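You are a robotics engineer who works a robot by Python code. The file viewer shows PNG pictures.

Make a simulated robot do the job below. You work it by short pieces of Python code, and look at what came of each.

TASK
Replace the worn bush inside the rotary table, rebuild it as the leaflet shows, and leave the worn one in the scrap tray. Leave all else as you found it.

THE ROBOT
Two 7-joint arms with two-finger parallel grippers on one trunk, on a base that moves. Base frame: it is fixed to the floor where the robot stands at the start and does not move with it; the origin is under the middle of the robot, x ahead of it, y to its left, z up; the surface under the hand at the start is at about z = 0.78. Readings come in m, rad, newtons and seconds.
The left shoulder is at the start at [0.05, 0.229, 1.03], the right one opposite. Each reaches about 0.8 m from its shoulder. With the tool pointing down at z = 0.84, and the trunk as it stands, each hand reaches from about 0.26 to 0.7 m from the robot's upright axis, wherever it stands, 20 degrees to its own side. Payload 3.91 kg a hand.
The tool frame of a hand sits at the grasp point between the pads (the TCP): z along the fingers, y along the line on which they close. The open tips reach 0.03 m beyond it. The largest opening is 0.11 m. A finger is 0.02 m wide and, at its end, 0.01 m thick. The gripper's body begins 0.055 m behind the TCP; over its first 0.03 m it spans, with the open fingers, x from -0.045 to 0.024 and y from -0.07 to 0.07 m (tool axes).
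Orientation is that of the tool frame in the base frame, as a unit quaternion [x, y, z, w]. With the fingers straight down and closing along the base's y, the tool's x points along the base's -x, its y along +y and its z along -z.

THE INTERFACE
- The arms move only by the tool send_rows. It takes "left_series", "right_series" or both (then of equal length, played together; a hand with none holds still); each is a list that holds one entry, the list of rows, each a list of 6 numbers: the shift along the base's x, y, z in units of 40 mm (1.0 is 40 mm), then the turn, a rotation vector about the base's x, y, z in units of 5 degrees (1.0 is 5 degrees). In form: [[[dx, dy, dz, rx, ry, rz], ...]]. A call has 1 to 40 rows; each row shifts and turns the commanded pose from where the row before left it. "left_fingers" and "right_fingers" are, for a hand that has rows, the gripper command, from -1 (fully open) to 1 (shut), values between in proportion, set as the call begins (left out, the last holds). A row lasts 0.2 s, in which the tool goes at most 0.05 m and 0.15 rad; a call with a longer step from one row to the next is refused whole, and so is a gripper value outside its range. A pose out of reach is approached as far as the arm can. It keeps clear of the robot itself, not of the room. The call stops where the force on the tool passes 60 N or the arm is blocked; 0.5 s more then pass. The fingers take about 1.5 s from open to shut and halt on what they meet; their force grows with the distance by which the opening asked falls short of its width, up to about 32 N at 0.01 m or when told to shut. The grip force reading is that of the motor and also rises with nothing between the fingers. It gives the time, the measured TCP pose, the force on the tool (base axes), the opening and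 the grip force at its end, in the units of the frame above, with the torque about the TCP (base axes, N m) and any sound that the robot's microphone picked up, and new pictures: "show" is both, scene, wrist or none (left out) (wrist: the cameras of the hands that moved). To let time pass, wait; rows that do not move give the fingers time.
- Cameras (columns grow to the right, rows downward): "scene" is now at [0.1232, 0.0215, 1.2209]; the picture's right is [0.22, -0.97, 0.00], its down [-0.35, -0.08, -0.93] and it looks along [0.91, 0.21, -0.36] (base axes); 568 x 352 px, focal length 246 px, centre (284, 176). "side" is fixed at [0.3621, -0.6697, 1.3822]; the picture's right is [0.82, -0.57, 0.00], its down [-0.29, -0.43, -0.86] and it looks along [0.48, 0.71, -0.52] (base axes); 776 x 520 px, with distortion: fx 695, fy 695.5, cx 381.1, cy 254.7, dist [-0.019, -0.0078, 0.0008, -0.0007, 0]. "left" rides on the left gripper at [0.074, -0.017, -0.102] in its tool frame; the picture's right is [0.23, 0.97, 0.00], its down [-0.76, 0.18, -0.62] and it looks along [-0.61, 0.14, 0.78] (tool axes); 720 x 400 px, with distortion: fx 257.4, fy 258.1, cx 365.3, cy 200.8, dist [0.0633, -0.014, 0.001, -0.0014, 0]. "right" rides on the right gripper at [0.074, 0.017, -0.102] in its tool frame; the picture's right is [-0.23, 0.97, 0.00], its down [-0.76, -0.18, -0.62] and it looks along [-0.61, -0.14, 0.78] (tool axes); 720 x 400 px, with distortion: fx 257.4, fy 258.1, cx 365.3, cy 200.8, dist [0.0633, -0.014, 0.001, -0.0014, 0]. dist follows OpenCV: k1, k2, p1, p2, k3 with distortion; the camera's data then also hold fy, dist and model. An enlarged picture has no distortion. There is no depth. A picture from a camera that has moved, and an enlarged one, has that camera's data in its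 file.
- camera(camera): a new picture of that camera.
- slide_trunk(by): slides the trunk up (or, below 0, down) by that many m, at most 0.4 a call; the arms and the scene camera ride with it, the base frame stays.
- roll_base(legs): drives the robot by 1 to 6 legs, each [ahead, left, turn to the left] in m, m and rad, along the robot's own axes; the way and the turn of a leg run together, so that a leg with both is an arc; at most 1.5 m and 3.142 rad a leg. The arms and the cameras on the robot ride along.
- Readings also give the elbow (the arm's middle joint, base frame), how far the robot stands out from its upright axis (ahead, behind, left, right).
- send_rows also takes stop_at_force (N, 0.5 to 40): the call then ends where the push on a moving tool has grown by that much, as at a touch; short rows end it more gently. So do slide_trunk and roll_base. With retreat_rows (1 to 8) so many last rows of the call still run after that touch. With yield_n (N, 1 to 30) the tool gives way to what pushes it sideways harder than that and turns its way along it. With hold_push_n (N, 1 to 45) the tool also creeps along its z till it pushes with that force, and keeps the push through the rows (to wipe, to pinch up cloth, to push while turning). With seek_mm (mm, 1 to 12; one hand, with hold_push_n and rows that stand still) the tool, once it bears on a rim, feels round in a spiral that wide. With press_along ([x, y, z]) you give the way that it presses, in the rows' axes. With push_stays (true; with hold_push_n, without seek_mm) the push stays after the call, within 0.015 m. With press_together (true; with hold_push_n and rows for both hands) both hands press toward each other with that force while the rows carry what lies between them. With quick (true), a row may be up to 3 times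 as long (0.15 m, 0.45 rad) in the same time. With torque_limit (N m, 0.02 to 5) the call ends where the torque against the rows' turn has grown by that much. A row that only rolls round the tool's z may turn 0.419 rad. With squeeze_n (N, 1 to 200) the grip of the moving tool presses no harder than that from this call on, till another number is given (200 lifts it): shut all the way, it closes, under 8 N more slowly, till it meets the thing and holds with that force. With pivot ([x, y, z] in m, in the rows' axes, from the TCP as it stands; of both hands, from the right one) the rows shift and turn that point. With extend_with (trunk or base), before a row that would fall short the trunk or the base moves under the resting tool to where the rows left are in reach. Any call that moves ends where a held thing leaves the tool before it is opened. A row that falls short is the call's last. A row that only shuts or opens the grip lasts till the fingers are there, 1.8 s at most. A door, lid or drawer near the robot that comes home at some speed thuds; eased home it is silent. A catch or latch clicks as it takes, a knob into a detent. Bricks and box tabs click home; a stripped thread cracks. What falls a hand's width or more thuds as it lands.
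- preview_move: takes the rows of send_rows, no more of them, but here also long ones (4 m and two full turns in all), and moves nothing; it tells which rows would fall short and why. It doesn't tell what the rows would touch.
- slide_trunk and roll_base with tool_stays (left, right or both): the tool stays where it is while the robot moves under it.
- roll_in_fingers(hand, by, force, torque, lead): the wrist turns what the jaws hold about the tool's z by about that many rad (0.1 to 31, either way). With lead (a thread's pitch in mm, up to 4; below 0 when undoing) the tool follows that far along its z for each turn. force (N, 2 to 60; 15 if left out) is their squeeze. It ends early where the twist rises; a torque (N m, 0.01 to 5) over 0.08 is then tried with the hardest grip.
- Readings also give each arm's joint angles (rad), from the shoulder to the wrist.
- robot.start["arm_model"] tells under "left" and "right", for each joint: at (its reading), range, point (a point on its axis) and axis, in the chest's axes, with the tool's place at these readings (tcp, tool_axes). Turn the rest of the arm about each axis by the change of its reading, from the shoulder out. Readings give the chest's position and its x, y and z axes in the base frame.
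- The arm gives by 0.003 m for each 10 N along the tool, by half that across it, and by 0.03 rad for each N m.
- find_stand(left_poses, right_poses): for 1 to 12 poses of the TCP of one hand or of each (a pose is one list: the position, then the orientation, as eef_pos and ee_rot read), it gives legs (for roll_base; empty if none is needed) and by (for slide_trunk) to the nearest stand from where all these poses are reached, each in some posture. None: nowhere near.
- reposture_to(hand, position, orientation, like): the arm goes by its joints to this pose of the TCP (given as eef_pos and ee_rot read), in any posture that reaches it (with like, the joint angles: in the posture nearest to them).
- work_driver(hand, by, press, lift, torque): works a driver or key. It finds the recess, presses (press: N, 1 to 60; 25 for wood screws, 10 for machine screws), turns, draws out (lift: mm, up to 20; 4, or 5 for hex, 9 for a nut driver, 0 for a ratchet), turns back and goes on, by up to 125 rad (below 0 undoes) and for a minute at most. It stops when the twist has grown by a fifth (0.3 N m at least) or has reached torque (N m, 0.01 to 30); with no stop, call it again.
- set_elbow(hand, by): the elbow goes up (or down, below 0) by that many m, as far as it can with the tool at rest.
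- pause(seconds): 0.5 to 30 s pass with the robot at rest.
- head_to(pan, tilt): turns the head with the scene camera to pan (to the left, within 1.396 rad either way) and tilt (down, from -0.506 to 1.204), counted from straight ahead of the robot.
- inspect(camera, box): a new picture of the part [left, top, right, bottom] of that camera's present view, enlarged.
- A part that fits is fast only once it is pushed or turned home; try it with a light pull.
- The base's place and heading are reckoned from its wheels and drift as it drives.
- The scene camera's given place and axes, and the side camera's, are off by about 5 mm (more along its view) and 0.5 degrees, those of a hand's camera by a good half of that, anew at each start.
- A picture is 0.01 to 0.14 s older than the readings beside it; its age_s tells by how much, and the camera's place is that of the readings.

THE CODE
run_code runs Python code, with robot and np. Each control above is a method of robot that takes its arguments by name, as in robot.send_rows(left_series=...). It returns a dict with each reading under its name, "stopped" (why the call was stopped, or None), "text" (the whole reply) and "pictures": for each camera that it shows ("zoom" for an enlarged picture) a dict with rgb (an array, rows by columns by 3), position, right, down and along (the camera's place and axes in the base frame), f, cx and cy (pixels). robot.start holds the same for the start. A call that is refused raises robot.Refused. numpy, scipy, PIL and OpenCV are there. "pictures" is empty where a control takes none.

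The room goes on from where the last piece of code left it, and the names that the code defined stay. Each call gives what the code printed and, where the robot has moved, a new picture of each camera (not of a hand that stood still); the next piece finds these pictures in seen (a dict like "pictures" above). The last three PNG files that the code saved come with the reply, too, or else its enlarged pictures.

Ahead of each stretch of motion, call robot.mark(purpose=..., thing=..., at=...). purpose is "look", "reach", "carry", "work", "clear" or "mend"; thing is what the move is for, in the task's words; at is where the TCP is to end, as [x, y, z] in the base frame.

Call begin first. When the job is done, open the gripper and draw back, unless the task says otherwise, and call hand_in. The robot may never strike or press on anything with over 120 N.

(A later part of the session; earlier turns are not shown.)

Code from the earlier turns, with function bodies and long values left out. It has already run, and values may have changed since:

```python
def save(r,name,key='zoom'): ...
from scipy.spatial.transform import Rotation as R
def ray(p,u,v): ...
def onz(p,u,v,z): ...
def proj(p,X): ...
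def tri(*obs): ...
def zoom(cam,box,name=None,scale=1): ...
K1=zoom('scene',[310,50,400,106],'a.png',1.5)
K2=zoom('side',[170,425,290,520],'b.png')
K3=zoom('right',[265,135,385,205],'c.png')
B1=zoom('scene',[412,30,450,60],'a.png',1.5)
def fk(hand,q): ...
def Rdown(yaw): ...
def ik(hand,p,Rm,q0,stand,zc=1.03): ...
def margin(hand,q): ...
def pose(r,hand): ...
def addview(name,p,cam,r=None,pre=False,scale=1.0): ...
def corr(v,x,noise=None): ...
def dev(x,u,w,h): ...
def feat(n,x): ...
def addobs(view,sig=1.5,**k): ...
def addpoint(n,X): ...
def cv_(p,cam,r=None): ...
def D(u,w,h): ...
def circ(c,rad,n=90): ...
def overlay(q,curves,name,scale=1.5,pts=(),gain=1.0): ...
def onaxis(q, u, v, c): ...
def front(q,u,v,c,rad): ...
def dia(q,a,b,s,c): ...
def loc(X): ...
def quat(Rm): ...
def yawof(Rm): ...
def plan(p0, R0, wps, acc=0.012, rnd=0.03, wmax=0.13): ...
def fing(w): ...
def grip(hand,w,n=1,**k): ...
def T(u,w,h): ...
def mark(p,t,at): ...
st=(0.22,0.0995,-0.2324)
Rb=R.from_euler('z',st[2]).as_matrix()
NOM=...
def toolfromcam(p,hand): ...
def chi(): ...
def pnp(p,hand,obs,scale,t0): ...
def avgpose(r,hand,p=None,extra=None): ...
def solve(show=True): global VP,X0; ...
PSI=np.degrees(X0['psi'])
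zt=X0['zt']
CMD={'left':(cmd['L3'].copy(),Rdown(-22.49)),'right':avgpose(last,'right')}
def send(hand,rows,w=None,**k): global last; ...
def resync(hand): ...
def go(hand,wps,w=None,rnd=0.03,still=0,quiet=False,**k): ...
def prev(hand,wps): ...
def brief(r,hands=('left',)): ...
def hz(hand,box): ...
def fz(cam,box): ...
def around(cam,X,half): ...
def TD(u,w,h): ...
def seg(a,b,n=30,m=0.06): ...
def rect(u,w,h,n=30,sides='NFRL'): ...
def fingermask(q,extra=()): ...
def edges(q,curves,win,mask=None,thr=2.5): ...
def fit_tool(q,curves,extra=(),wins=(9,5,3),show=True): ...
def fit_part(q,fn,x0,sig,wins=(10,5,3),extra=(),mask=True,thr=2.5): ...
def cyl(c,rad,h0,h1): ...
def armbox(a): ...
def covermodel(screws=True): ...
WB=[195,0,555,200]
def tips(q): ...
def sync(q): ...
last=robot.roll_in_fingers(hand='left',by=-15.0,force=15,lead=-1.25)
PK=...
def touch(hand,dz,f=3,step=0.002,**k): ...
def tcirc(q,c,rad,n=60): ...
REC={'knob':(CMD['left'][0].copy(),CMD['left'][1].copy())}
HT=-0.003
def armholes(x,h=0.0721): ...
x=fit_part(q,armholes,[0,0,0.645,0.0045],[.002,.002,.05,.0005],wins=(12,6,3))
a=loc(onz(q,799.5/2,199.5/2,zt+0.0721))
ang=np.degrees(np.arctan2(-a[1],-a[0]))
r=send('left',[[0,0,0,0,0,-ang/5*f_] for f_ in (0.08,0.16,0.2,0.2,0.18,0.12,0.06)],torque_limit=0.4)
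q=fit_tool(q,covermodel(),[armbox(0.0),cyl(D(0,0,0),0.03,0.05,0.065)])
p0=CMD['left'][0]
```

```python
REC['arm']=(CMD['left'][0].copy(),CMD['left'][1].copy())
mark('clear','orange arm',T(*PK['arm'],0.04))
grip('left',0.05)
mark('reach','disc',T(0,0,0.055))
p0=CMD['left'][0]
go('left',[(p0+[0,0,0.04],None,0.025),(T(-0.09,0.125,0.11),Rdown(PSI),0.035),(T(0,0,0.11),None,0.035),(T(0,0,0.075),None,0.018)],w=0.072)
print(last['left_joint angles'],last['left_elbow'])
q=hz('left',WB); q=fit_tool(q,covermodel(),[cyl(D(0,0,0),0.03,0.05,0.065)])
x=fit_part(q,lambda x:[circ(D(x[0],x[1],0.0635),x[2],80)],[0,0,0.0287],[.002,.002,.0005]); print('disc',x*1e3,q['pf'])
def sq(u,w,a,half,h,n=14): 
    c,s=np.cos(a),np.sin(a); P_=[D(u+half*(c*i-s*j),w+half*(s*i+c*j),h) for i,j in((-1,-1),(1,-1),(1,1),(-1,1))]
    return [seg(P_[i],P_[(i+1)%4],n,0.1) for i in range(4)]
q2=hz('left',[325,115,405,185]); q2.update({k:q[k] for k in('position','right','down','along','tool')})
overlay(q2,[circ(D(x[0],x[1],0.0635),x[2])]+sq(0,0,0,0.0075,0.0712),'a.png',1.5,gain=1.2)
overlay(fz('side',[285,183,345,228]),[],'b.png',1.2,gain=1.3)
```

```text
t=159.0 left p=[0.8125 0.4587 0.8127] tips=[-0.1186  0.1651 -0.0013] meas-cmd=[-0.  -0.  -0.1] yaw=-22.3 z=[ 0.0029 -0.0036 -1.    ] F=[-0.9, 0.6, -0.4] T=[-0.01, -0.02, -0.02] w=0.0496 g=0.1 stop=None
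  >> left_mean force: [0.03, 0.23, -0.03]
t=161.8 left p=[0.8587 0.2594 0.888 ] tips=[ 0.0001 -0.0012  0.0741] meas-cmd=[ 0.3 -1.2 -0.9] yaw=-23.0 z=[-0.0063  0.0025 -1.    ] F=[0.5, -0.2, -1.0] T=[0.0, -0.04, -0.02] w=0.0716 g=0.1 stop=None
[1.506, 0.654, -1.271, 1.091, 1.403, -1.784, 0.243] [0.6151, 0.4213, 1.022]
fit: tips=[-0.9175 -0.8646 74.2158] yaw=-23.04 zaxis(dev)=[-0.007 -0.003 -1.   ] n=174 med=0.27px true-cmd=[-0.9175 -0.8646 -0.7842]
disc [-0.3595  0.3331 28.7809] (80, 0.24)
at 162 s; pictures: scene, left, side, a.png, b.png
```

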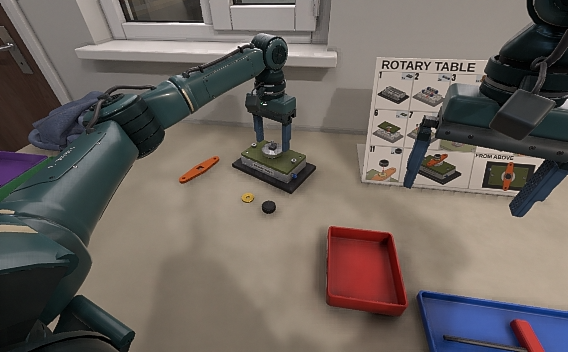

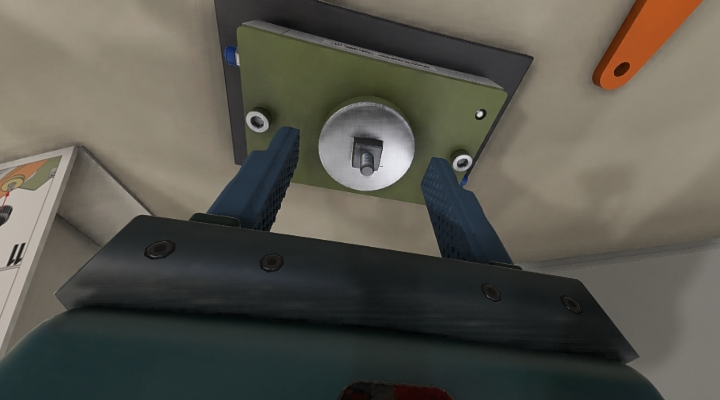

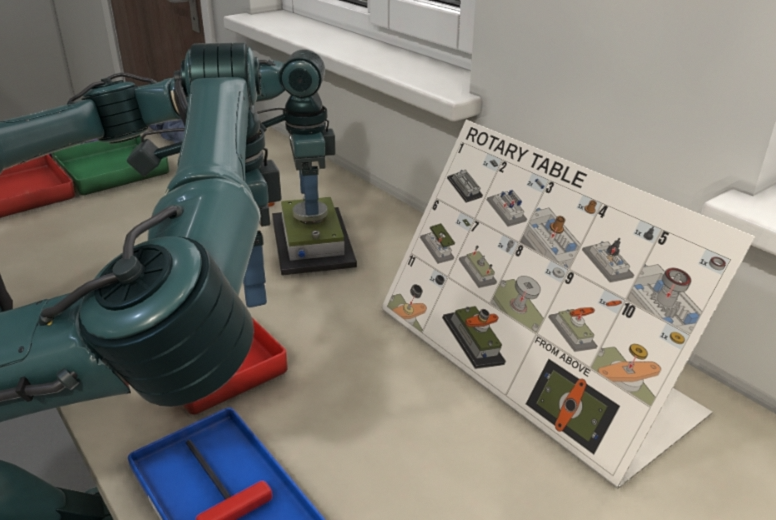

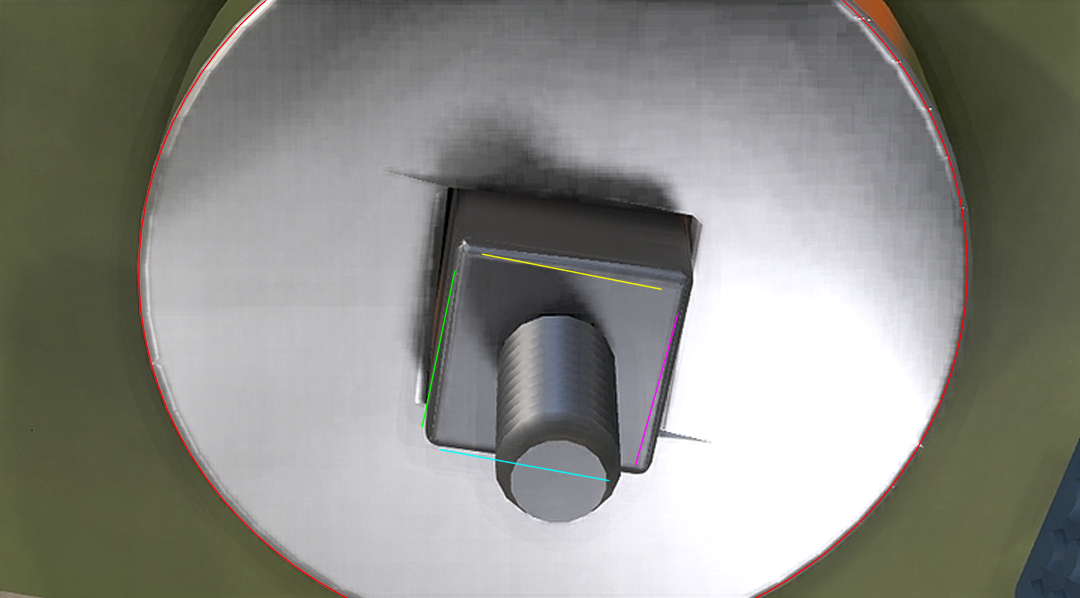

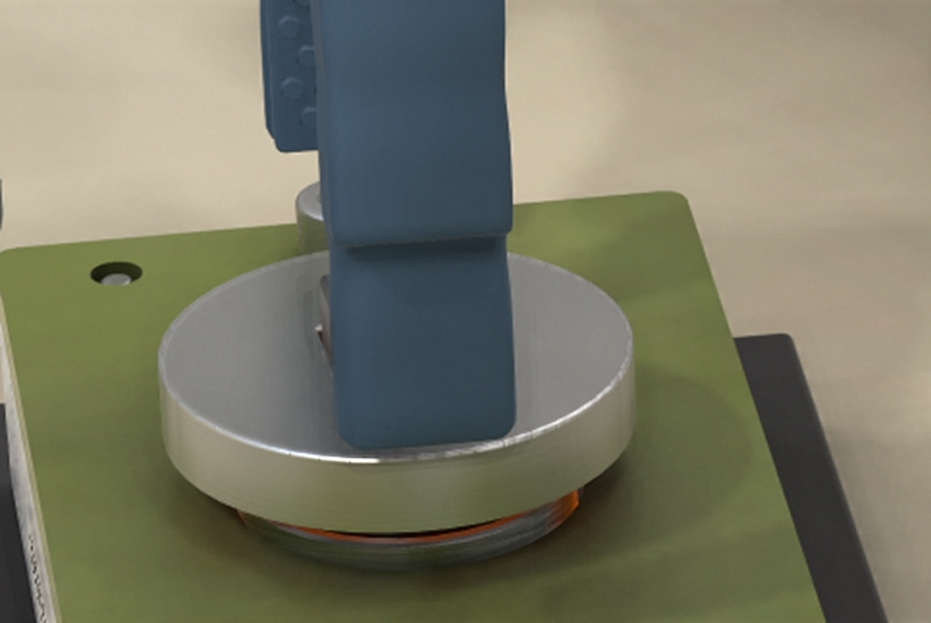

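```python
sync(q)
go('left',[(T(-0.0002,0.0002,0.0558),Rdown(PSI+0.4),0.01)])
grip('left',0.0,2,squeeze_n=25)
q=hz('left',WB); q=fit_tool(q,covermodel(),[cyl(D(0,0,0),0.03,0.05,0.065)]); REC['disc_on']=q; sync(q)
overlay(q,[],'a.png',1.2)
if abs(last['left_width']-0.057)<0.002:
    mark('carry','disc',T(*PK['disc'],-0.001))
    go('left',[(T(-0.0002,0.0002,0.115),None,0.008),(T(*PK['disc'],0.105),None,0.035),(T(*PK['disc'],0.004),None,0.03)])
    if not last['stopped']: touch('left',0.010,2.5,0.0015)
overlay(fz('side',[275,180,355,240]),[],'b.png',1.3,gain=1.3)
overlay(hz('left',[285,90,445,210]),[],'c.png',1.2)
```

```text
t=162.5 left p=[0.8592 0.2616 0.8686] tips=[-0.0002  0.0009  0.0547] meas-cmd=[ 0.1  0.7 -1.1] yaw=-22.4 z=[-0.0056  0.0015 -1.    ] F=[-0.4, 0.5, -0.3] T=[0.01, 0.0, 0.0] w=0.0716 g=0.0 stop=None
t=163.7 left p=[0.859  0.2614 0.8687] tips=[-0.0003  0.0007  0.0548] meas-cmd=[ 0.   0.5 -1. ] yaw=-22.4 z=[-0.0055  0.0015 -1.    ] F=[0.4, -0.6, -0.4] T=[0.0, 0.03, -0.01] w=0.0574 g=24.8 stop=None
  >> left_mean force: [0.02, -0.39, 0.23]
fit: tips=[-0.3718  0.9003 55.4346] yaw=-22.48 zaxis(dev)=[-0.0058 -0.0041 -1.    ] n=185 med=0.31px true-cmd=[-0.1718  0.7003 -0.3654]
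t=167.7 left p=[0.7614 0.373  0.817 ] tips=[-0.1333  0.0664  0.0031] meas-cmd=[ 1.9  1.4 -0.9] yaw=-22.5 z=[-0.0049  0.0022 -1.    ] F=[-0.2, 0.1, -2.2] T=[0.01, -0.01, 0.01] w=0.0574 g=24.7 stop=None
t=169.6 left p=[0.7603 0.3727 0.8118] tips=[-0.1341  0.0658 -0.0021] meas-cmd=[0. 0. 0.] yaw=-22.4 z=[-0.0048  0.0036 -1.    ] F=[-0.4, 0.5, -0.5] T=[0.04, 0.01, 0.01] w=0.0574 g=25.1 stop=stopped in row 7 (left hand): the force on the tool changed by as much as was asked; the commanded pose now lies on the row's line, as far along as the tool got
  >> stopped in row 7 (left hand): the force on the tool changed by as much as was asked; the commanded pose now lies on the row's line, as far along as the tool got
at 170 s; pictures: scene, left, side, a.png, b.png, c.png
```

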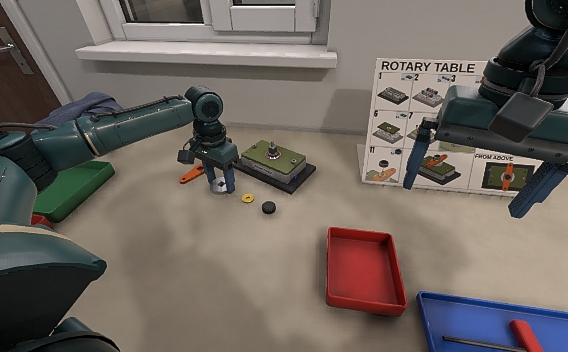

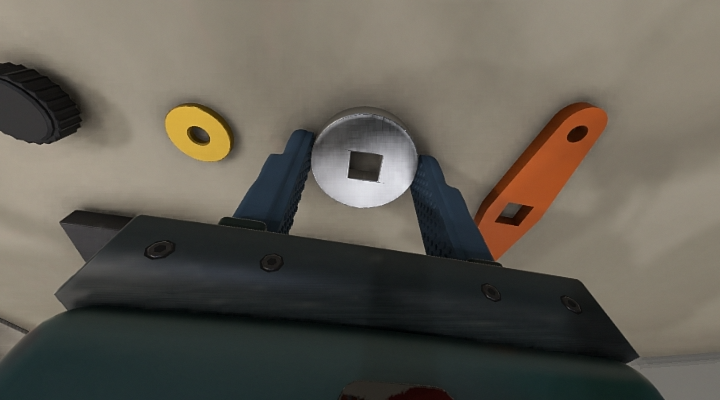

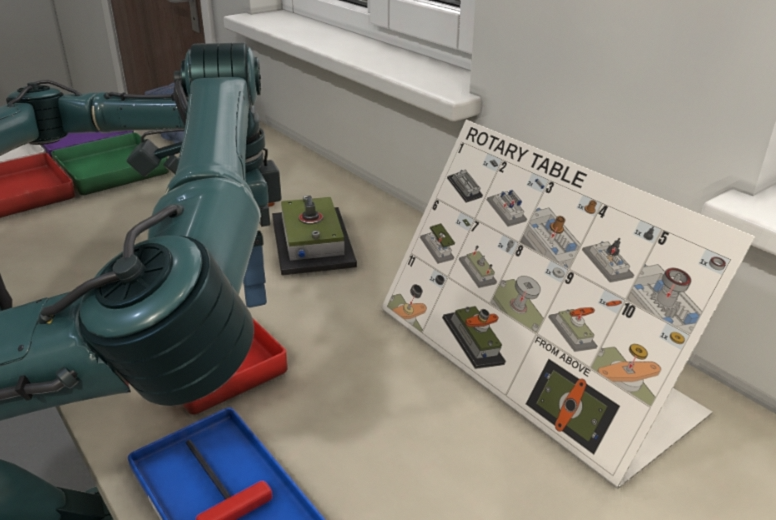

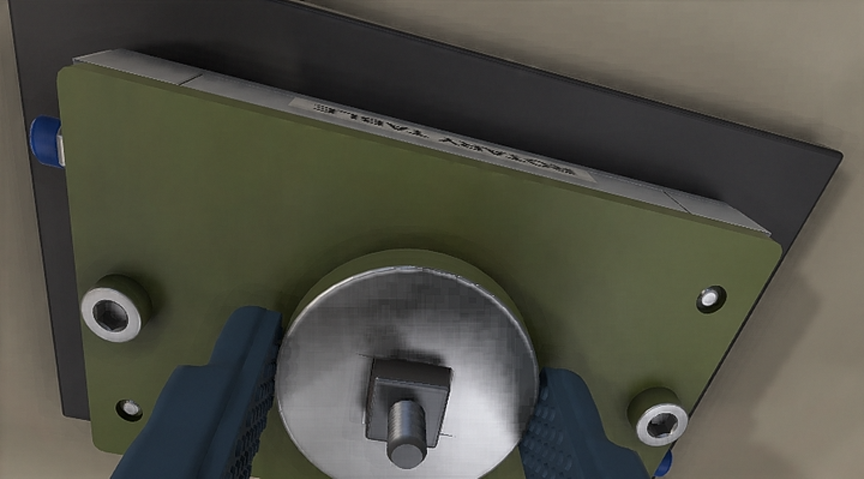

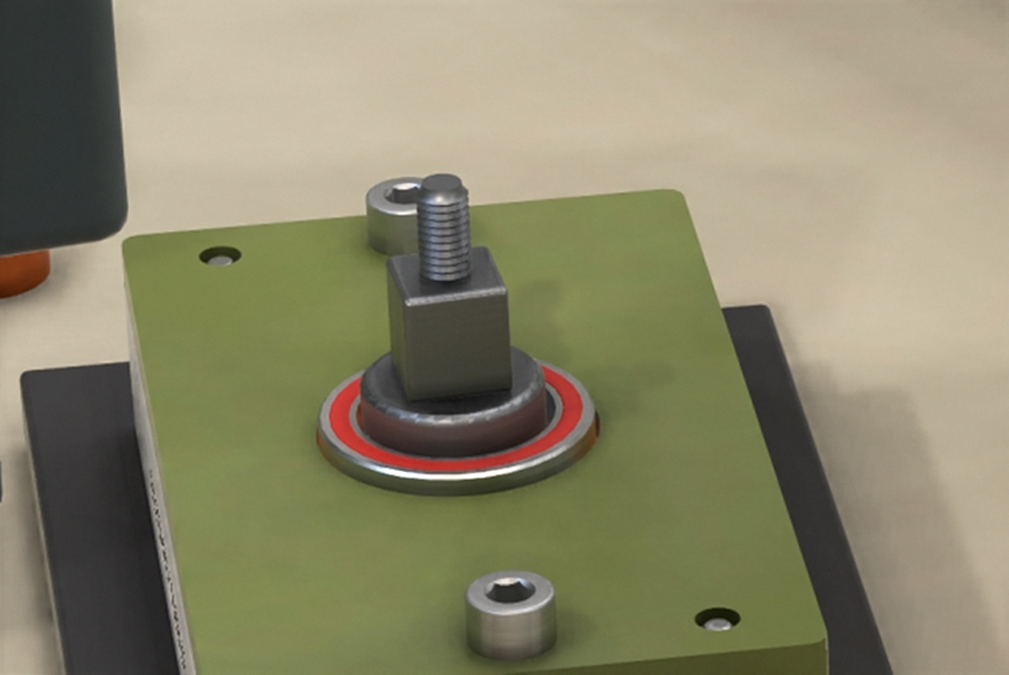

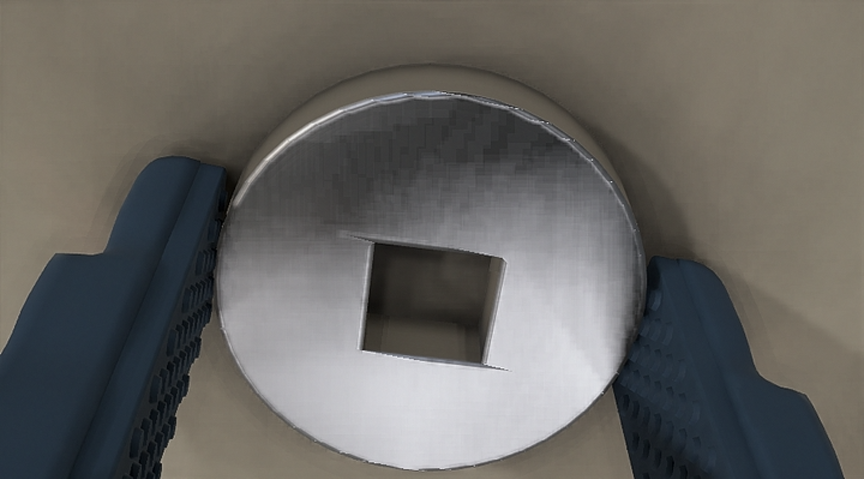

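```python
REC['disc']=(CMD['left'][0].copy(),CMD['left'][1].copy())
ZT=zt+HT
qb_=hz('right',[170,162,230,202]); overlay(qb_,[],'a.png',1.2,gain=1.2)
qk=hz('right',[140,0,320,100]); overlay(qk,[],'b.png',1.5,gain=1.2)
b0={k:B1[k] for k in B1 if k!='rgb'}; b0.update(cam='scene',pre=True); B1c=corr(b0,X0)
print('top',onz(B1c,483/1.5,180/1.5,ZT+0.028),'flange',onz(B1c,395/1.5,345/1.5,ZT))
cb=onz(B1c,395/1.5,345/1.5,ZT+0.001)
print(onaxis(B1c,483/1.5,180/1.5,cb),dia(B1c,(404,170),(562,192),1/1.5,cb),dia(B1c,(267,315),(522,350),1/1.5,cb),dia(B1c,(432,170),(535,187),1/1.5,cb))
```

```text
top [ 0.616  -0.3353  0.8089] flange [ 0.623  -0.3404  0.7809]
(np.float64(-0.0005357591688084996), np.float64(0.8049286652674803)) (np.float64(0.0185), np.float64(-0.0005)) (np.float64(0.0308), np.float64(-0.001)) (np.float64(0.0122), np.float64(-0.0006))
at 170 s; pictures: a.png, b.png
```

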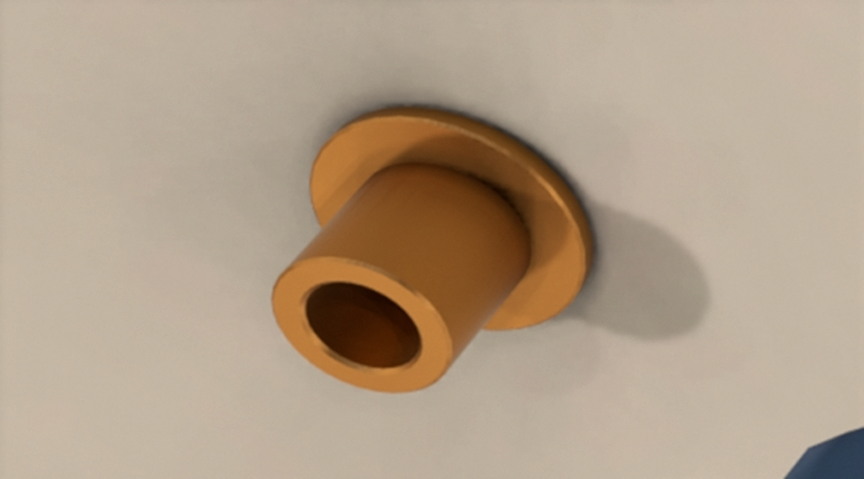

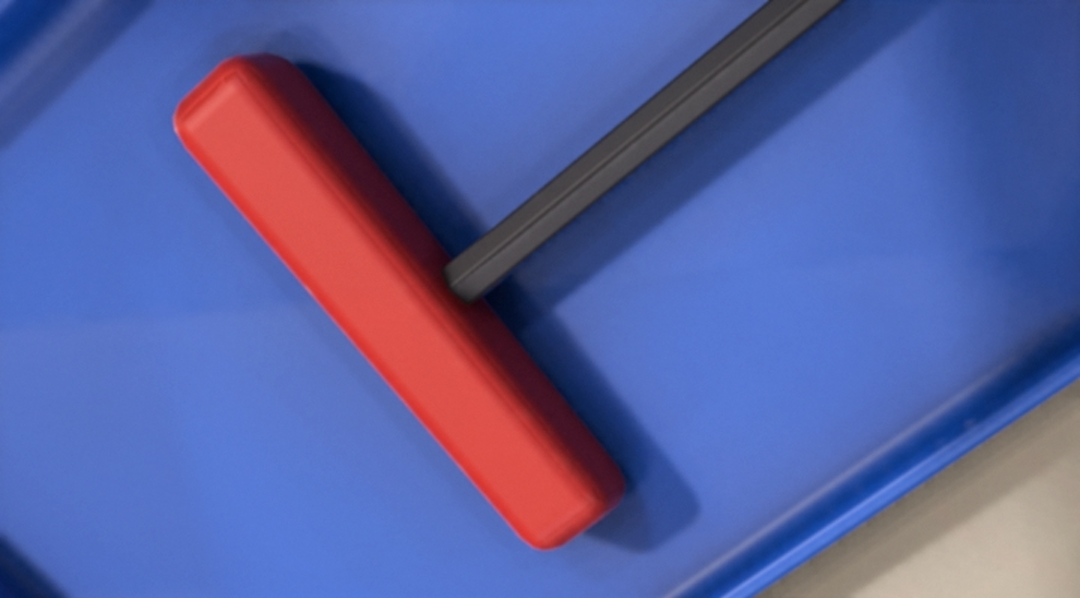

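```python
print(onz(qb_,363/1.2,324/1.2,ZT+0.024),onz(qb_,452/1.2,219/1.2,ZT+0.002))
BN=(onz(qb_,363/1.2,324/1.2,ZT+0.024)+[0.623,-0.3404,ZT+0.024])/2
def go2(wl,wr,fl=None,fr=None,**k):
    global last
    a=plan(*CMD['left'],wl); b=plan(*CMD['right'],wr); n=max(len(a),len(b))
    a=np.r_[a,np.zeros((n-len(a),6))]; b=np.r_[b,np.zeros((n-len(b),6))]; kw={}
    if fl is not None: kw['left_fingers']=fing(fl)
    if fr is not None: kw['right_fingers']=fing(fr)
    for i in range(0,n,40):
        last=robot.send_rows(left_series=[a[i:i+40].tolist()],right_series=[b[i:i+40].tolist()],**kw,**k); kw={}
        for h,rows in(('left',a),('right',b)):
            p,Rm=CMD[h]
            for x in rows[i:i+40]: p=p+x[:3]*0.04; Rm=R.from_rotvec(np.radians(x[3:]*5)).as_matrix()@Rm
            CMD[h]=(p,Rm)
        if last['stopped']: resync('left');resync('right');break
    brief(last,('left','right')); return last
resync('right')
wr=[(np.array([BN[0],BN[1],ZT+0.13]),Rdown(-45),0.04),(np.array([BN[0],BN[1],ZT+0.07]),None,0.02)]
prev('right',wr)
mark('clear','disc',T(-0.135,0.065,0.15))
grip('left',0.072)
mark('reach','new bush',[BN[0],BN[1],ZT+0.038])
go2([(T(-0.135,0.065,0.15),None,0.03)],wr,fr=0.045); print(last['right_joint angles'],last['right_elbow'])
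q=around('right',BN,45)
def bushc(x,h=0.024): return [circ([x[0],x[1],ZT+h],0.0089,50),circ([x[0],x[1],ZT+h],0.0058,40)]
overlay(q,bushc(BN)+[circ([BN[0],BN[1],ZT+0.002],0.015)],'a.png',1.5)
```

```text
[ 0.6251 -0.3394  0.8049] [ 0.625  -0.3396  0.7829]
13 every row is in reach
t=170.2 left p=[0.7603 0.3728 0.8118] tips=[-0.1342  0.0658 -0.0021] meas-cmd=[-0.   0.1  0. ] yaw=-22.4 z=[-0.0047  0.0038 -1.    ] F=[-0.1, 0.0, 0.4] T=[-0.01, 0.04, 0.02] w=0.0722 g=0.0 stop=None
  >> left_mean force: [-0.16, 0.0, -0.01]
t=173.1 left p=[0.7589 0.373  0.9632] tips=[-0.1356  0.0655  0.1493] meas-cmd=[-0.4  0.4 -0.7] yaw=-22.4 z=[-0.0048  0.0027 -1.    ] F=[0.2, -0.2, -0.4] T=[-0.02, 0.0, -0.01] w=0.0722 g=0.0 stop=None
t=173.1 right p=[ 0.6247 -0.3386  0.8507] tips=[ 0.0133 -0.6433  0.0368] meas-cmd=[ 0.1  1.5 -0.2] yaw=-44.8 z=[ 0.0007 -0.0013 -1.    ] F=[-0.5, 0.0, -0.4] T=[-0.02, 0.03, -0.01] w=0.045 g=0.0 stop=None
[1.634, 1.007, -1.625, 1.588, -1.539, 1.571, -2.012] [0.3349, -0.4221, 1.0421]
at 173 s; pictures: scene, right, left, side, a.png
```

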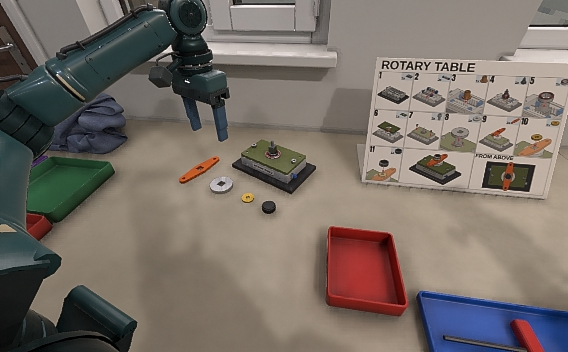

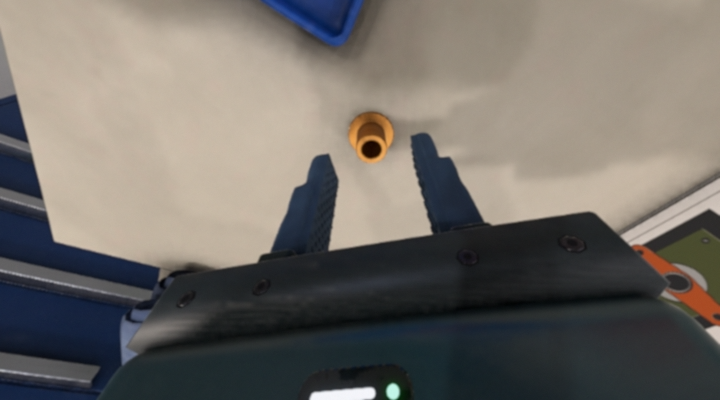

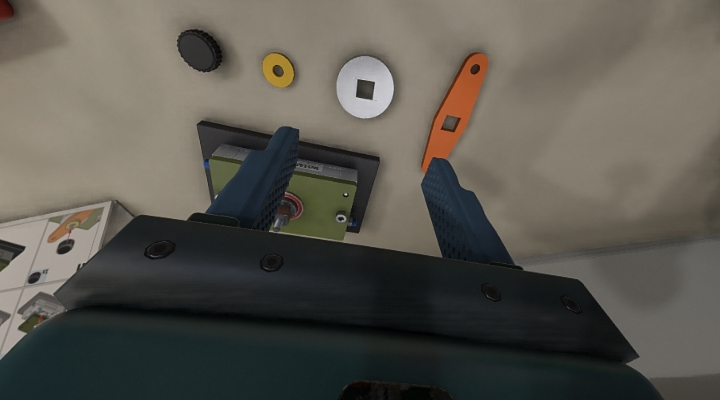

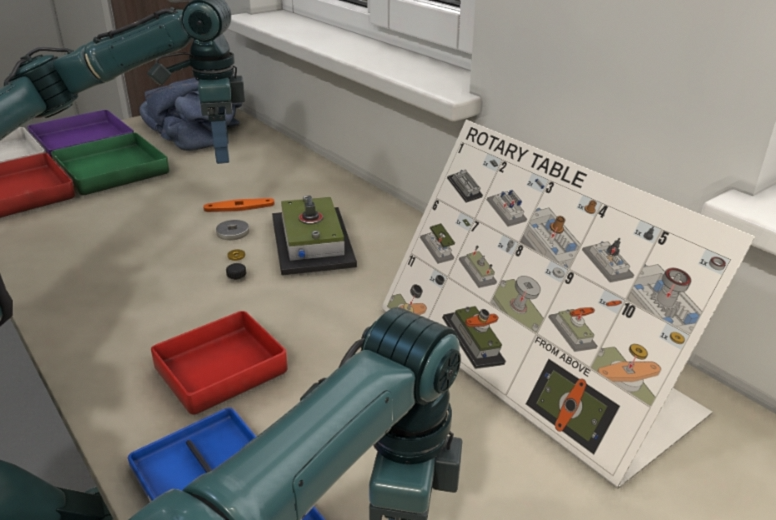

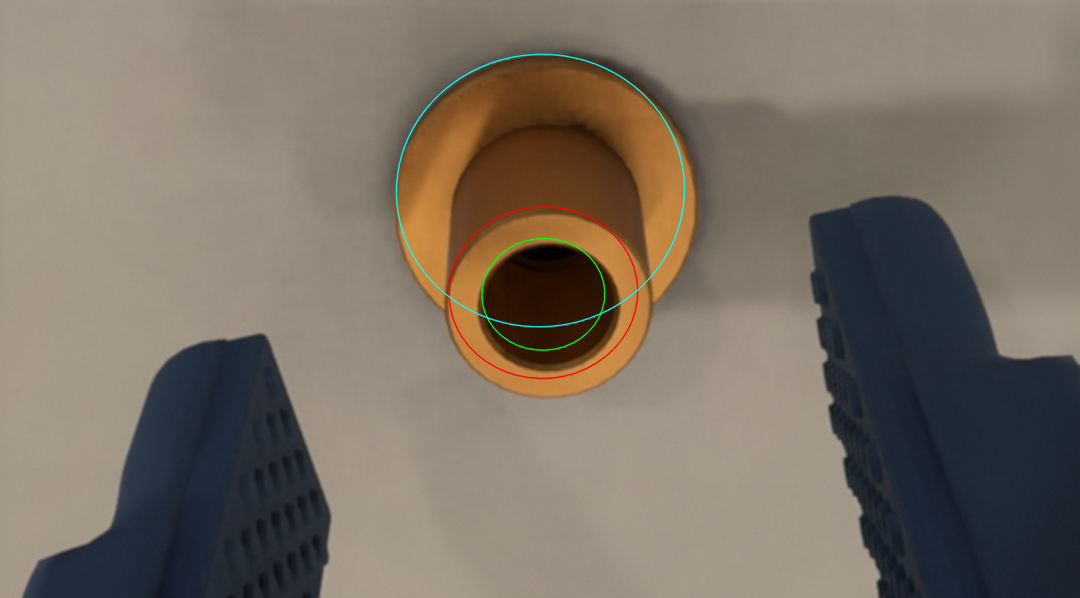

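```python
def bushfit(x): return [circ([x[0],x[1],ZT+x[2]],x[3],50),circ([x[0],x[1],ZT+0.0015],x[4],60)]
x=fit_part(q,bushfit,[BN[0]+0.001,BN[1]-0.0005,0.025,0.0097,0.0155],[.002,.002,.002,.0005,.0005],extra=[]); print(x,q['pf'])
overlay(q,bushfit(x),'a.png',1.2)
sync(q)
go('right',[(np.array([x[0],x[1],ZT+0.038]),None,0.012)])
grip('right',0.0,2,squeeze_n=15)
```

```text
[ 0.6252 -0.3406  0.0247  0.0096  0.0159] (97, 0.34)
t=174.0 right p=[ 0.6246 -0.3409  0.8178] tips=[ 0.0141 -0.6455  0.0039] meas-cmd=[-0.4 -0.5 -1.1] yaw=-44.8 z=[ 0.0004 -0.0009 -1.    ] F=[-0.3, 0.3, 0.8] T=[-0.01, 0.0, -0.02] w=0.045 g=0.1 stop=None
t=176.0 right p=[ 0.6244 -0.3404  0.8177] tips=[ 0.0137 -0.6451  0.0038] meas-cmd=[-0.9 -0.1 -1.2] yaw=-44.8 z=[ 0.0006 -0.0009 -1.    ] F=[-1.3, 0.2, -0.2] T=[0.0, 0.01, -0.04] w=0.019 g=12.3 stop=None
  >> right_mean force: [-0.15, 0.18, 0.06]
at 176 s; pictures: scene, right, side, a.png
```

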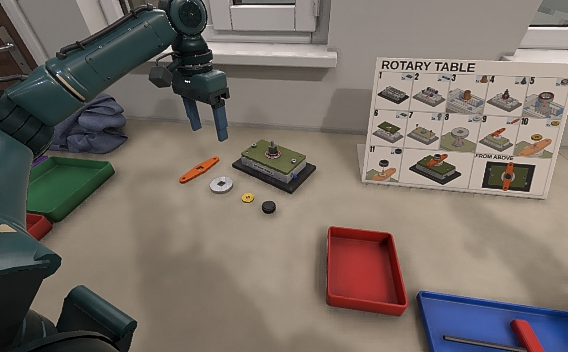

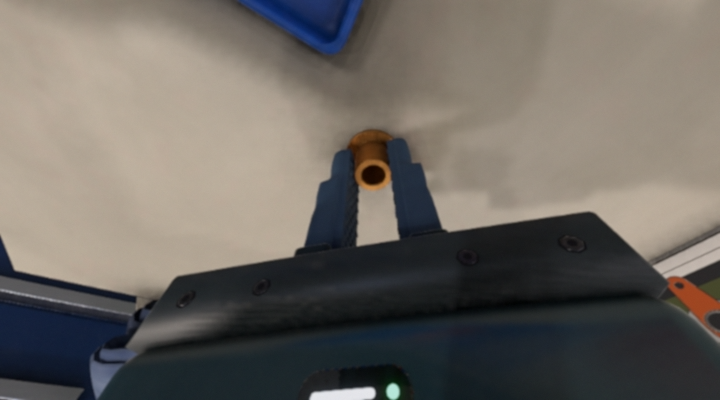

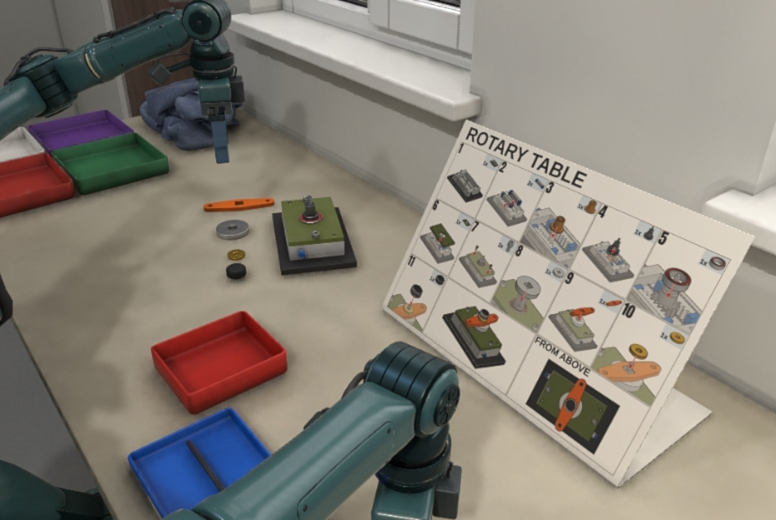

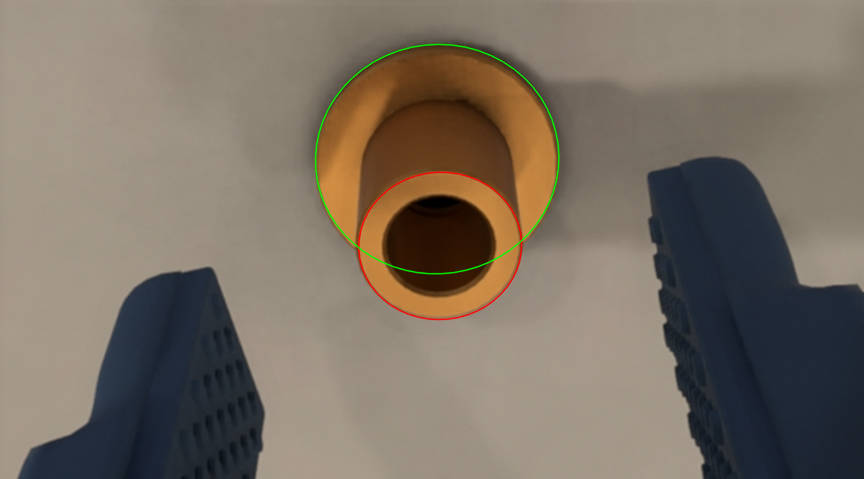

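```python
p0=CMD['right'][0]; e=D(*PK['new'],0); e[2]=p0[2]
wps=[(p0+[0,0,0.085],None,0.025),(e+[0,0,0.085],Rdown(-45),0.04),(e+[0,0,0.005],None,0.025)]
prev('right',wps)
mark('carry','new bush',e)
go('right',wps,rnd=0.04)
if not last['stopped']: touch('right',0.011,2.5,0.0015)
print(last['right_joint angles'],last['right_elbow'])
overlay(around('scene',e-[0,0,0.03],20),[],'a.png',1.2)
```

```text
21 every row is in reach
t=180.6 right p=[0.6889 0.1528 0.825 ] tips=[-0.1156 -0.1648  0.0111] meas-cmd=[-0.7  0.3  1.1] yaw=-44.7 z=[ 0.0007 -0.0025 -1.    ] F=[-0.3, -0.6, -0.6] T=[0.0, -0.01, -0.02] w=0.019 g=12.8 stop=None
t=182.5 right p=[0.6878 0.1525 0.818 ] tips=[-0.1166 -0.1655  0.0041] meas-cmd=[0. 0. 0.] yaw=-44.8 z=[ 0.0016 -0.0014 -1.    ] F=[0.2, 0.4, -0.1] T=[0.0, -0.04, 0.01] w=0.019 g=12.7 stop=stopped in row 7 (right hand): the force on the tool changed by as much as was asked; the commanded pose now lies on the row's line, as far along as the tool got
  >> stopped in row 7 (right hand): the force on the tool changed by as much as was asked; the commanded pose now lies on the row's line, as far along as the tool got
[1.578, -0.286, -1.665, 1.011, -1.517, 1.494, -1.299] [0.5239, -0.0991, 1.0308]
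at 182 s; pictures: scene, right, side, a.png
```

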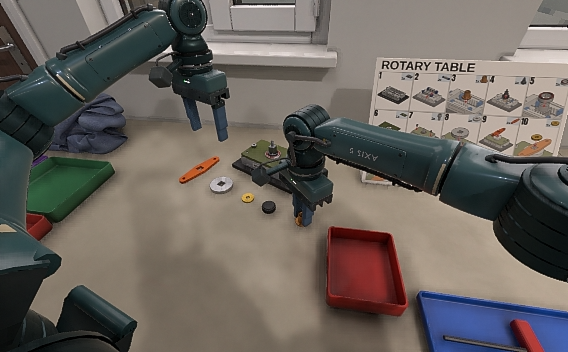

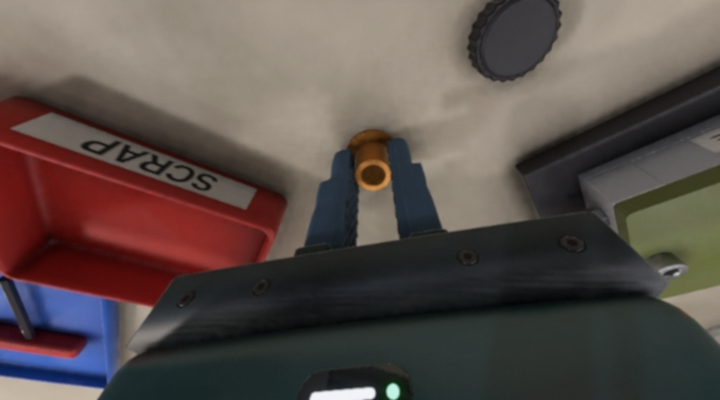

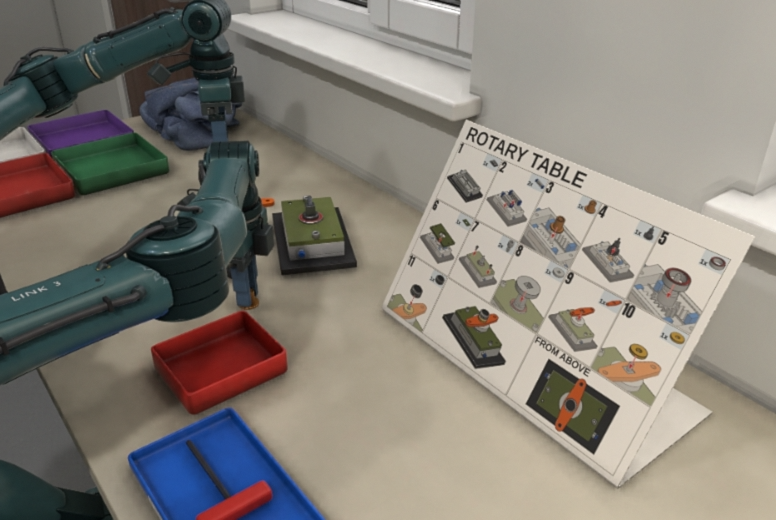

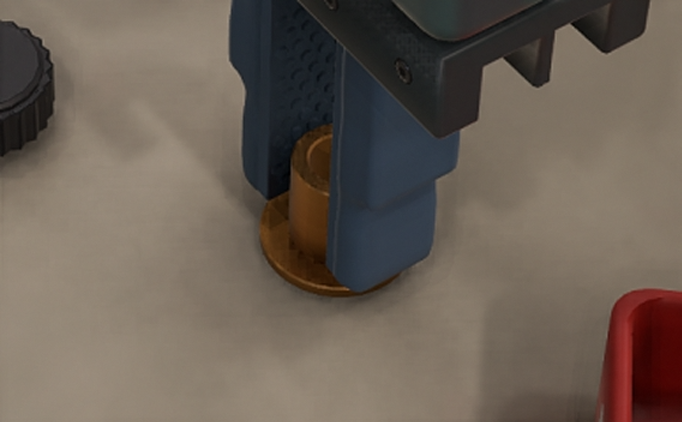

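```python
def pre_(p,cam,r_=None):
    v={k:p[k] for k in p if k!='rgb'}; v.update(cam=cam,pre=True)
    if cam in NOM: v['tool']=avgpose(r_,cam,p)
    return corr(v,X0)
K1c=pre_(K1,'scene');K2c=pre_(K2,'side');K3c=pre_(K3,'right',robot.start)
ktip,e1=tri((K1c,120/1.5,302/1.5),(K2c,160,90),(K3c,629,120)); print(ktip,e1)
kroot,e1=tri((K1c,590/1.5,279/1.5),(K3c,224,223),(qk,460/1.5,283/1.5)); print(kroot,e1)
ka,e1=tri((K1c,603/1.5,133/1.5),(K2c,588,320),(K3c,238,368),(qk,562/1.5,520/1.5)); print(ka,e1)
kb,e1=tri((K1c,678/1.5,366/1.5),(K3c,112,112),(qk,205/1.5,97/1.5)); print(kb,e1)
print('len',np.linalg.norm(ktip-kroot),'dir',np.degrees(np.arctan2(*(ktip-kroot)[[1,0]])),np.degrees(np.arctan2(*(ka-kb)[[1,0]])),np.linalg.norm(ka-kb))
def simpath(hand,q0,p0,R0,wps,every=3):
    rows=plan(p0,R0,wps); q=np.array(q0); p=p0.copy(); Rm=R0.copy()
    for i,x in enumerate(rows):
        p=p+x[:3]*0.04; Rm=R.from_rotvec(np.radians(x[3:]*5)).as_matrix()@Rm
        q,e1,e2=ik(hand,p,Rm,q,st)
        if i%every==0 or i==len(rows)-1: print(i,np.round(q,2),round(e1,4),round(e2,3),np.round(Rb@fk(hand,q)[2][3]+[st[0],st[1],1.03],3))
    return q
def Rside(phi,xdown=True):
    z=np.array([np.cos(np.radians(phi)),np.sin(np.radians(phi)),0]); x=np.array([0,0,-1. if xdown else 1.]); return np.array([x,np.cross(z,x),z]).T
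kg=kroot+(ktip-kroot)*0.46
q0,_,_=ik('right',kg+[0,0,0.025],Rdown(-88),np.array(last['right_joint angles']),st); print(q0)
for phi,HO in [(45,[0.62,0.08,0.94]),(20,[0.64,0.05,0.94])]:
    print(phi); simpath('right',q0,kg+[0,0,0.025],Rdown(-88),[(kg+[0,0,0.10],None,0.03),(np.array(HO),Rside(phi),0.03)])
```

```text
[ 0.5061 -0.0792  0.795 ] [1.6, 1.0, 1.1]
[ 0.5125 -0.1846  0.7932] [0.6, 0.9, 0.5]
[ 0.5496 -0.1916  0.8036] [2.2, 1.7, 2.0, 0.4]
[ 0.4754 -0.1954  0.8018] [0.9, 0.8, 1.2]
len 0.10563522797120119 dir 93.46854267036586 2.9675161242425165 0.07440872759558846
[ 1.6245  0.87   -1.7096  2.2679 -1.6068  1.4738 -0.4409]
45
0 [ 1.65  0.87 -1.69  2.27 -1.57  1.49 -0.44] 0.0 0.0 [ 0.373 -0.403  1.045]
3 [ 1.78  0.8  -1.58  2.24 -1.41  1.59 -0.43] 0.0 0.0 [ 0.387 -0.39   1.077]
6 [ 1.81  0.74 -1.6   2.38 -1.66  1.56 -0.49] 0.0 0.0 [ 0.399 -0.379  1.088]
9 [ 1.83  0.64 -1.64  2.47 -1.95  1.53 -0.54] 0.0 0.0 [ 0.422 -0.357  1.096]
12 [ 1.83  0.55 -1.72  2.51 -2.27  1.52 -0.64] 0.0014 0.021 [ 0.443 -0.337  1.097]
15 [ 1.72  0.5  -1.76  2.51 -2.64  1.49 -0.85] 0.0045 0.043 [ 0.457 -0.327  1.068]
18 [ 1.84  0.47 -1.92  2.48 -2.86  1.27 -0.95] 0.0027 0.116 [ 0.456 -0.32   1.099]
21 [ 0.18  0.05 -0.63  2.38 -2.85  1.   -3.  ] 0.0 0.0 [ 0.284 -0.156  0.728]
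24 [ 0.41  0.28 -0.77  2.26 -2.68  0.71 -3.  ] 0.0 0.0 [ 0.328 -0.235  0.758]
20
0 [ 1.65  0.87 -1.69  2.27 -1.57  1.49 -0.44] 0.0 0.0 [ 0.372 -0.403  1.045]
3 [ 1.78  0.79 -1.59  2.24 -1.42  1.6  -0.44] 0.0 0.0 [ 0.388 -0.389  1.079]
6 [ 1.84  0.67 -1.62  2.35 -1.68  1.61 -0.46] 0.0 0.0 [ 0.415 -0.364  1.096]
9 [ 1.88  0.51 -1.7   2.41 -1.97  1.64 -0.5 ] 0.0 0.0 [ 0.445 -0.328  1.113]
12 [ 1.92  0.38 -1.83  2.44 -2.3   1.65 -0.57] 0.0 0.0 [ 0.466 -0.292  1.126]
15 [ 1.96  0.26 -2.01  2.43 -2.67  1.63 -0.65] 0.0 0.0 [ 0.478 -0.262  1.138]
18 [ 2.42 -0.22 -2.45  2.37 -2.86  1.44 -0.15] 0.0 0.001 [ 0.438 -0.105  1.245]
21 [ 2.48 -0.4  -2.49  2.28 -2.86  1.47 -0.15] 0.0024 0.124 [ 0.427 -0.049  1.241]
at 182 s; pictures: none, as the robot has not moved
```

```python
def Rpt(psi,th): return R.from_euler('z',psi,degrees=True).as_matrix()@R.from_euler('y',-th,degrees=True).as_matrix()@Rdown(0)
g0=kg+[0,0,0.025]
for phi,HO in [(90,[0.65,0.09,0.94]),(75,[0.68,0.09,0.94]),(67.5,[0.70,0.08,0.96])]:
    print(phi); HO=np.array(HO)
    simpath('right',q0,g0,Rdown(-86.5),[(g0+[0,0,0.07],None,0.03),(np.array([0.58,-0.11,0.93]),Rpt(10,10),0.03),(np.array([0.63,-0.03,0.94]),Rpt(phi-15,45),0.03),(HO,Rpt(phi,90),0.03)])
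    print('left',ik('left',HO+[0,0,0.058],Rdown(phi-90),np.array(last['left_joint angles']),st))
```

```text
90
0 [ 1.65  0.87 -1.69  2.27 -1.57  1.49 -0.47] 0.0 0.0 [ 0.373 -0.403  1.045]
3 [ 1.76  0.84 -1.59  2.23 -1.41  1.59 -0.59] 0.0 0.0 [ 0.377 -0.397  1.072]
6 [ 1.77  0.81 -1.57  2.21 -1.43  1.61 -0.95] 0.0 0.0 [ 0.385 -0.392  1.075]
9 [ 1.77  0.78 -1.54  2.17 -1.45  1.61 -1.33] 0.0 0.0 [ 0.392 -0.386  1.077]
12 [ 1.77  0.75 -1.52  2.13 -1.47  1.6  -1.72] 0.0 0.0 [ 0.399 -0.381  1.079]
15 [ 1.76  0.73 -1.49  2.09 -1.49  1.58 -2.11] 0.0 0.0 [ 0.406 -0.376  1.078]
18 [ 1.7   0.77 -1.43  2.1  -1.52  1.43 -2.46] 0.0 0.0 [ 0.397 -0.385  1.064]
21 [ 1.61  0.8  -1.37  2.08 -1.49  1.24 -2.85] 0.0 0.0 [ 0.392 -0.39   1.043]
24 [ 1.52  0.77 -1.32  2.09 -1.57  1.11 -3.  ] 0.0045 0.178 [ 0.399 -0.386  1.023]
27 [ 2.23  0.62 -2.31  2.15 -1.57  0.02 -3.  ] 0.0074 0.323 [ 0.386 -0.348  1.178]
30 [ 2.09  0.38 -2.4   1.78 -2.31 -0.73 -2.25] 0.0 0.0 [ 0.447 -0.296  1.161]
33 [ 1.86  0.33 -2.26  1.64 -2.25 -0.86 -2.39] 0.0 0.0 [ 0.478 -0.286  1.102]
left (array([ 1.7656,  0.49  , -1.3071,  1.7298,  1.8079, -1.8882,  1.5333]), np.float64(5.283472185357057e-06), np.float64(0.0001300014356941818))
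75
0 [ 1.65  0.87 -1.69  2.27 -1.57  1.49 -0.47] 0.0 0.0 [ 0.373 -0.403  1.045]
3 [ 1.76  0.84 -1.59  2.22 -1.41  1.59 -0.59] 0.0 0.0 [ 0.378 -0.397  1.072]
6 [ 1.77  0.81 -1.57  2.2  -1.43  1.61 -0.96] 0.0 0.0 [ 0.385 -0.392  1.075]
9 [ 1.77  0.78 -1.54  2.17 -1.45  1.61 -1.34] 0.0 0.0 [ 0.393 -0.386  1.077]
12 [ 1.77  0.75 -1.52  2.13 -1.47  1.6  -1.74] 0.0 0.0 [ 0.399 -0.381  1.079]
15 [ 1.76  0.72 -1.49  2.09 -1.49  1.58 -2.13] 0.0 0.0 [ 0.406 -0.376  1.078]
18 [ 1.7   0.77 -1.44  2.12 -1.56  1.39 -2.44] 0.0 0.0 [ 0.398 -0.385  1.064]
21 [ 1.6   0.8  -1.38  2.11 -1.59  1.16 -2.78] 0.0 0.0 [ 0.392 -0.39   1.041]
24 [ 1.7   0.79 -1.59  2.1  -1.57  0.76 -3.  ] 0.002 0.084 [ 0.393 -0.388  1.061]
27 [ 2.19  0.45 -2.42  1.95 -2.01 -0.38 -2.41] 0.0 0.0 [ 0.422 -0.309  1.185]
30 [ 1.86  0.4  -2.21  1.76 -1.96 -0.59 -2.65] 0.0 0.0 [ 0.467 -0.303  1.102]
31 [ 1.83  0.38 -2.19  1.73 -1.96 -0.62 -2.66] 0.0 0.0 [ 0.472 -0.299  1.093]
left (array([ 1.7346,  0.4678, -1.2841,  1.6194,  1.7445, -1.9197,  1.1742]), np.float64(3.7683669143436915e-06), np.float64(9.330700352177065e-05))
67.5
0 [ 1.65  0.87 -1.69  2.27 -1.57  1.49 -0.47] 0.0 0.0 [ 0.372 -0.403  1.045]
3 [ 1.76  0.84 -1.59  2.22 -1.41  1.59 -0.6 ] 0.0 0.0 [ 0.378 -0.397  1.072]
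6 [ 1.77  0.81 -1.57  2.2  -1.43  1.61 -0.97] 0.0 0.0 [ 0.385 -0.391  1.075]
9 [ 1.77  0.78 -1.54  2.17 -1.45  1.61 -1.35] 0.0 0.0 [ 0.393 -0.386  1.078]
12 [ 1.77  0.75 -1.52  2.13 -1.47  1.6  -1.75] 0.0 0.0 [ 0.399 -0.381  1.079]
15 [ 1.76  0.72 -1.49  2.09 -1.49  1.58 -2.14] 0.0 0.0 [ 0.407 -0.375  1.078]
18 [ 1.7   0.77 -1.44  2.13 -1.59  1.37 -2.42] 0.0 0.0 [ 0.398 -0.384  1.063]
21 [ 1.6   0.79 -1.39  2.14 -1.66  1.11 -2.72] 0.0 0.0 [ 0.395 -0.389  1.04 ]
24 [ 1.45  0.77 -1.35  2.08 -1.68  0.79 -3.  ] 0.0 0.0 [ 0.399 -0.385  1.006]
27 [ 1.98  0.55 -2.16  1.94 -1.83 -0.21 -2.68] 0.0 0.0 [ 0.43  -0.338  1.128]
30 [ 1.78  0.45 -2.06  1.76 -1.86 -0.45 -2.77] 0.0 0.0 [ 0.463 -0.317  1.08 ]
left (array([ 1.7647,  0.4051, -1.2716,  1.4786,  1.7259, -1.9567,  0.9707]), np.float64(3.1177662567715314e-06), np.float64(7.839565573520916e-05))
at 182 s; pictures: none, as the robot has not moved
```

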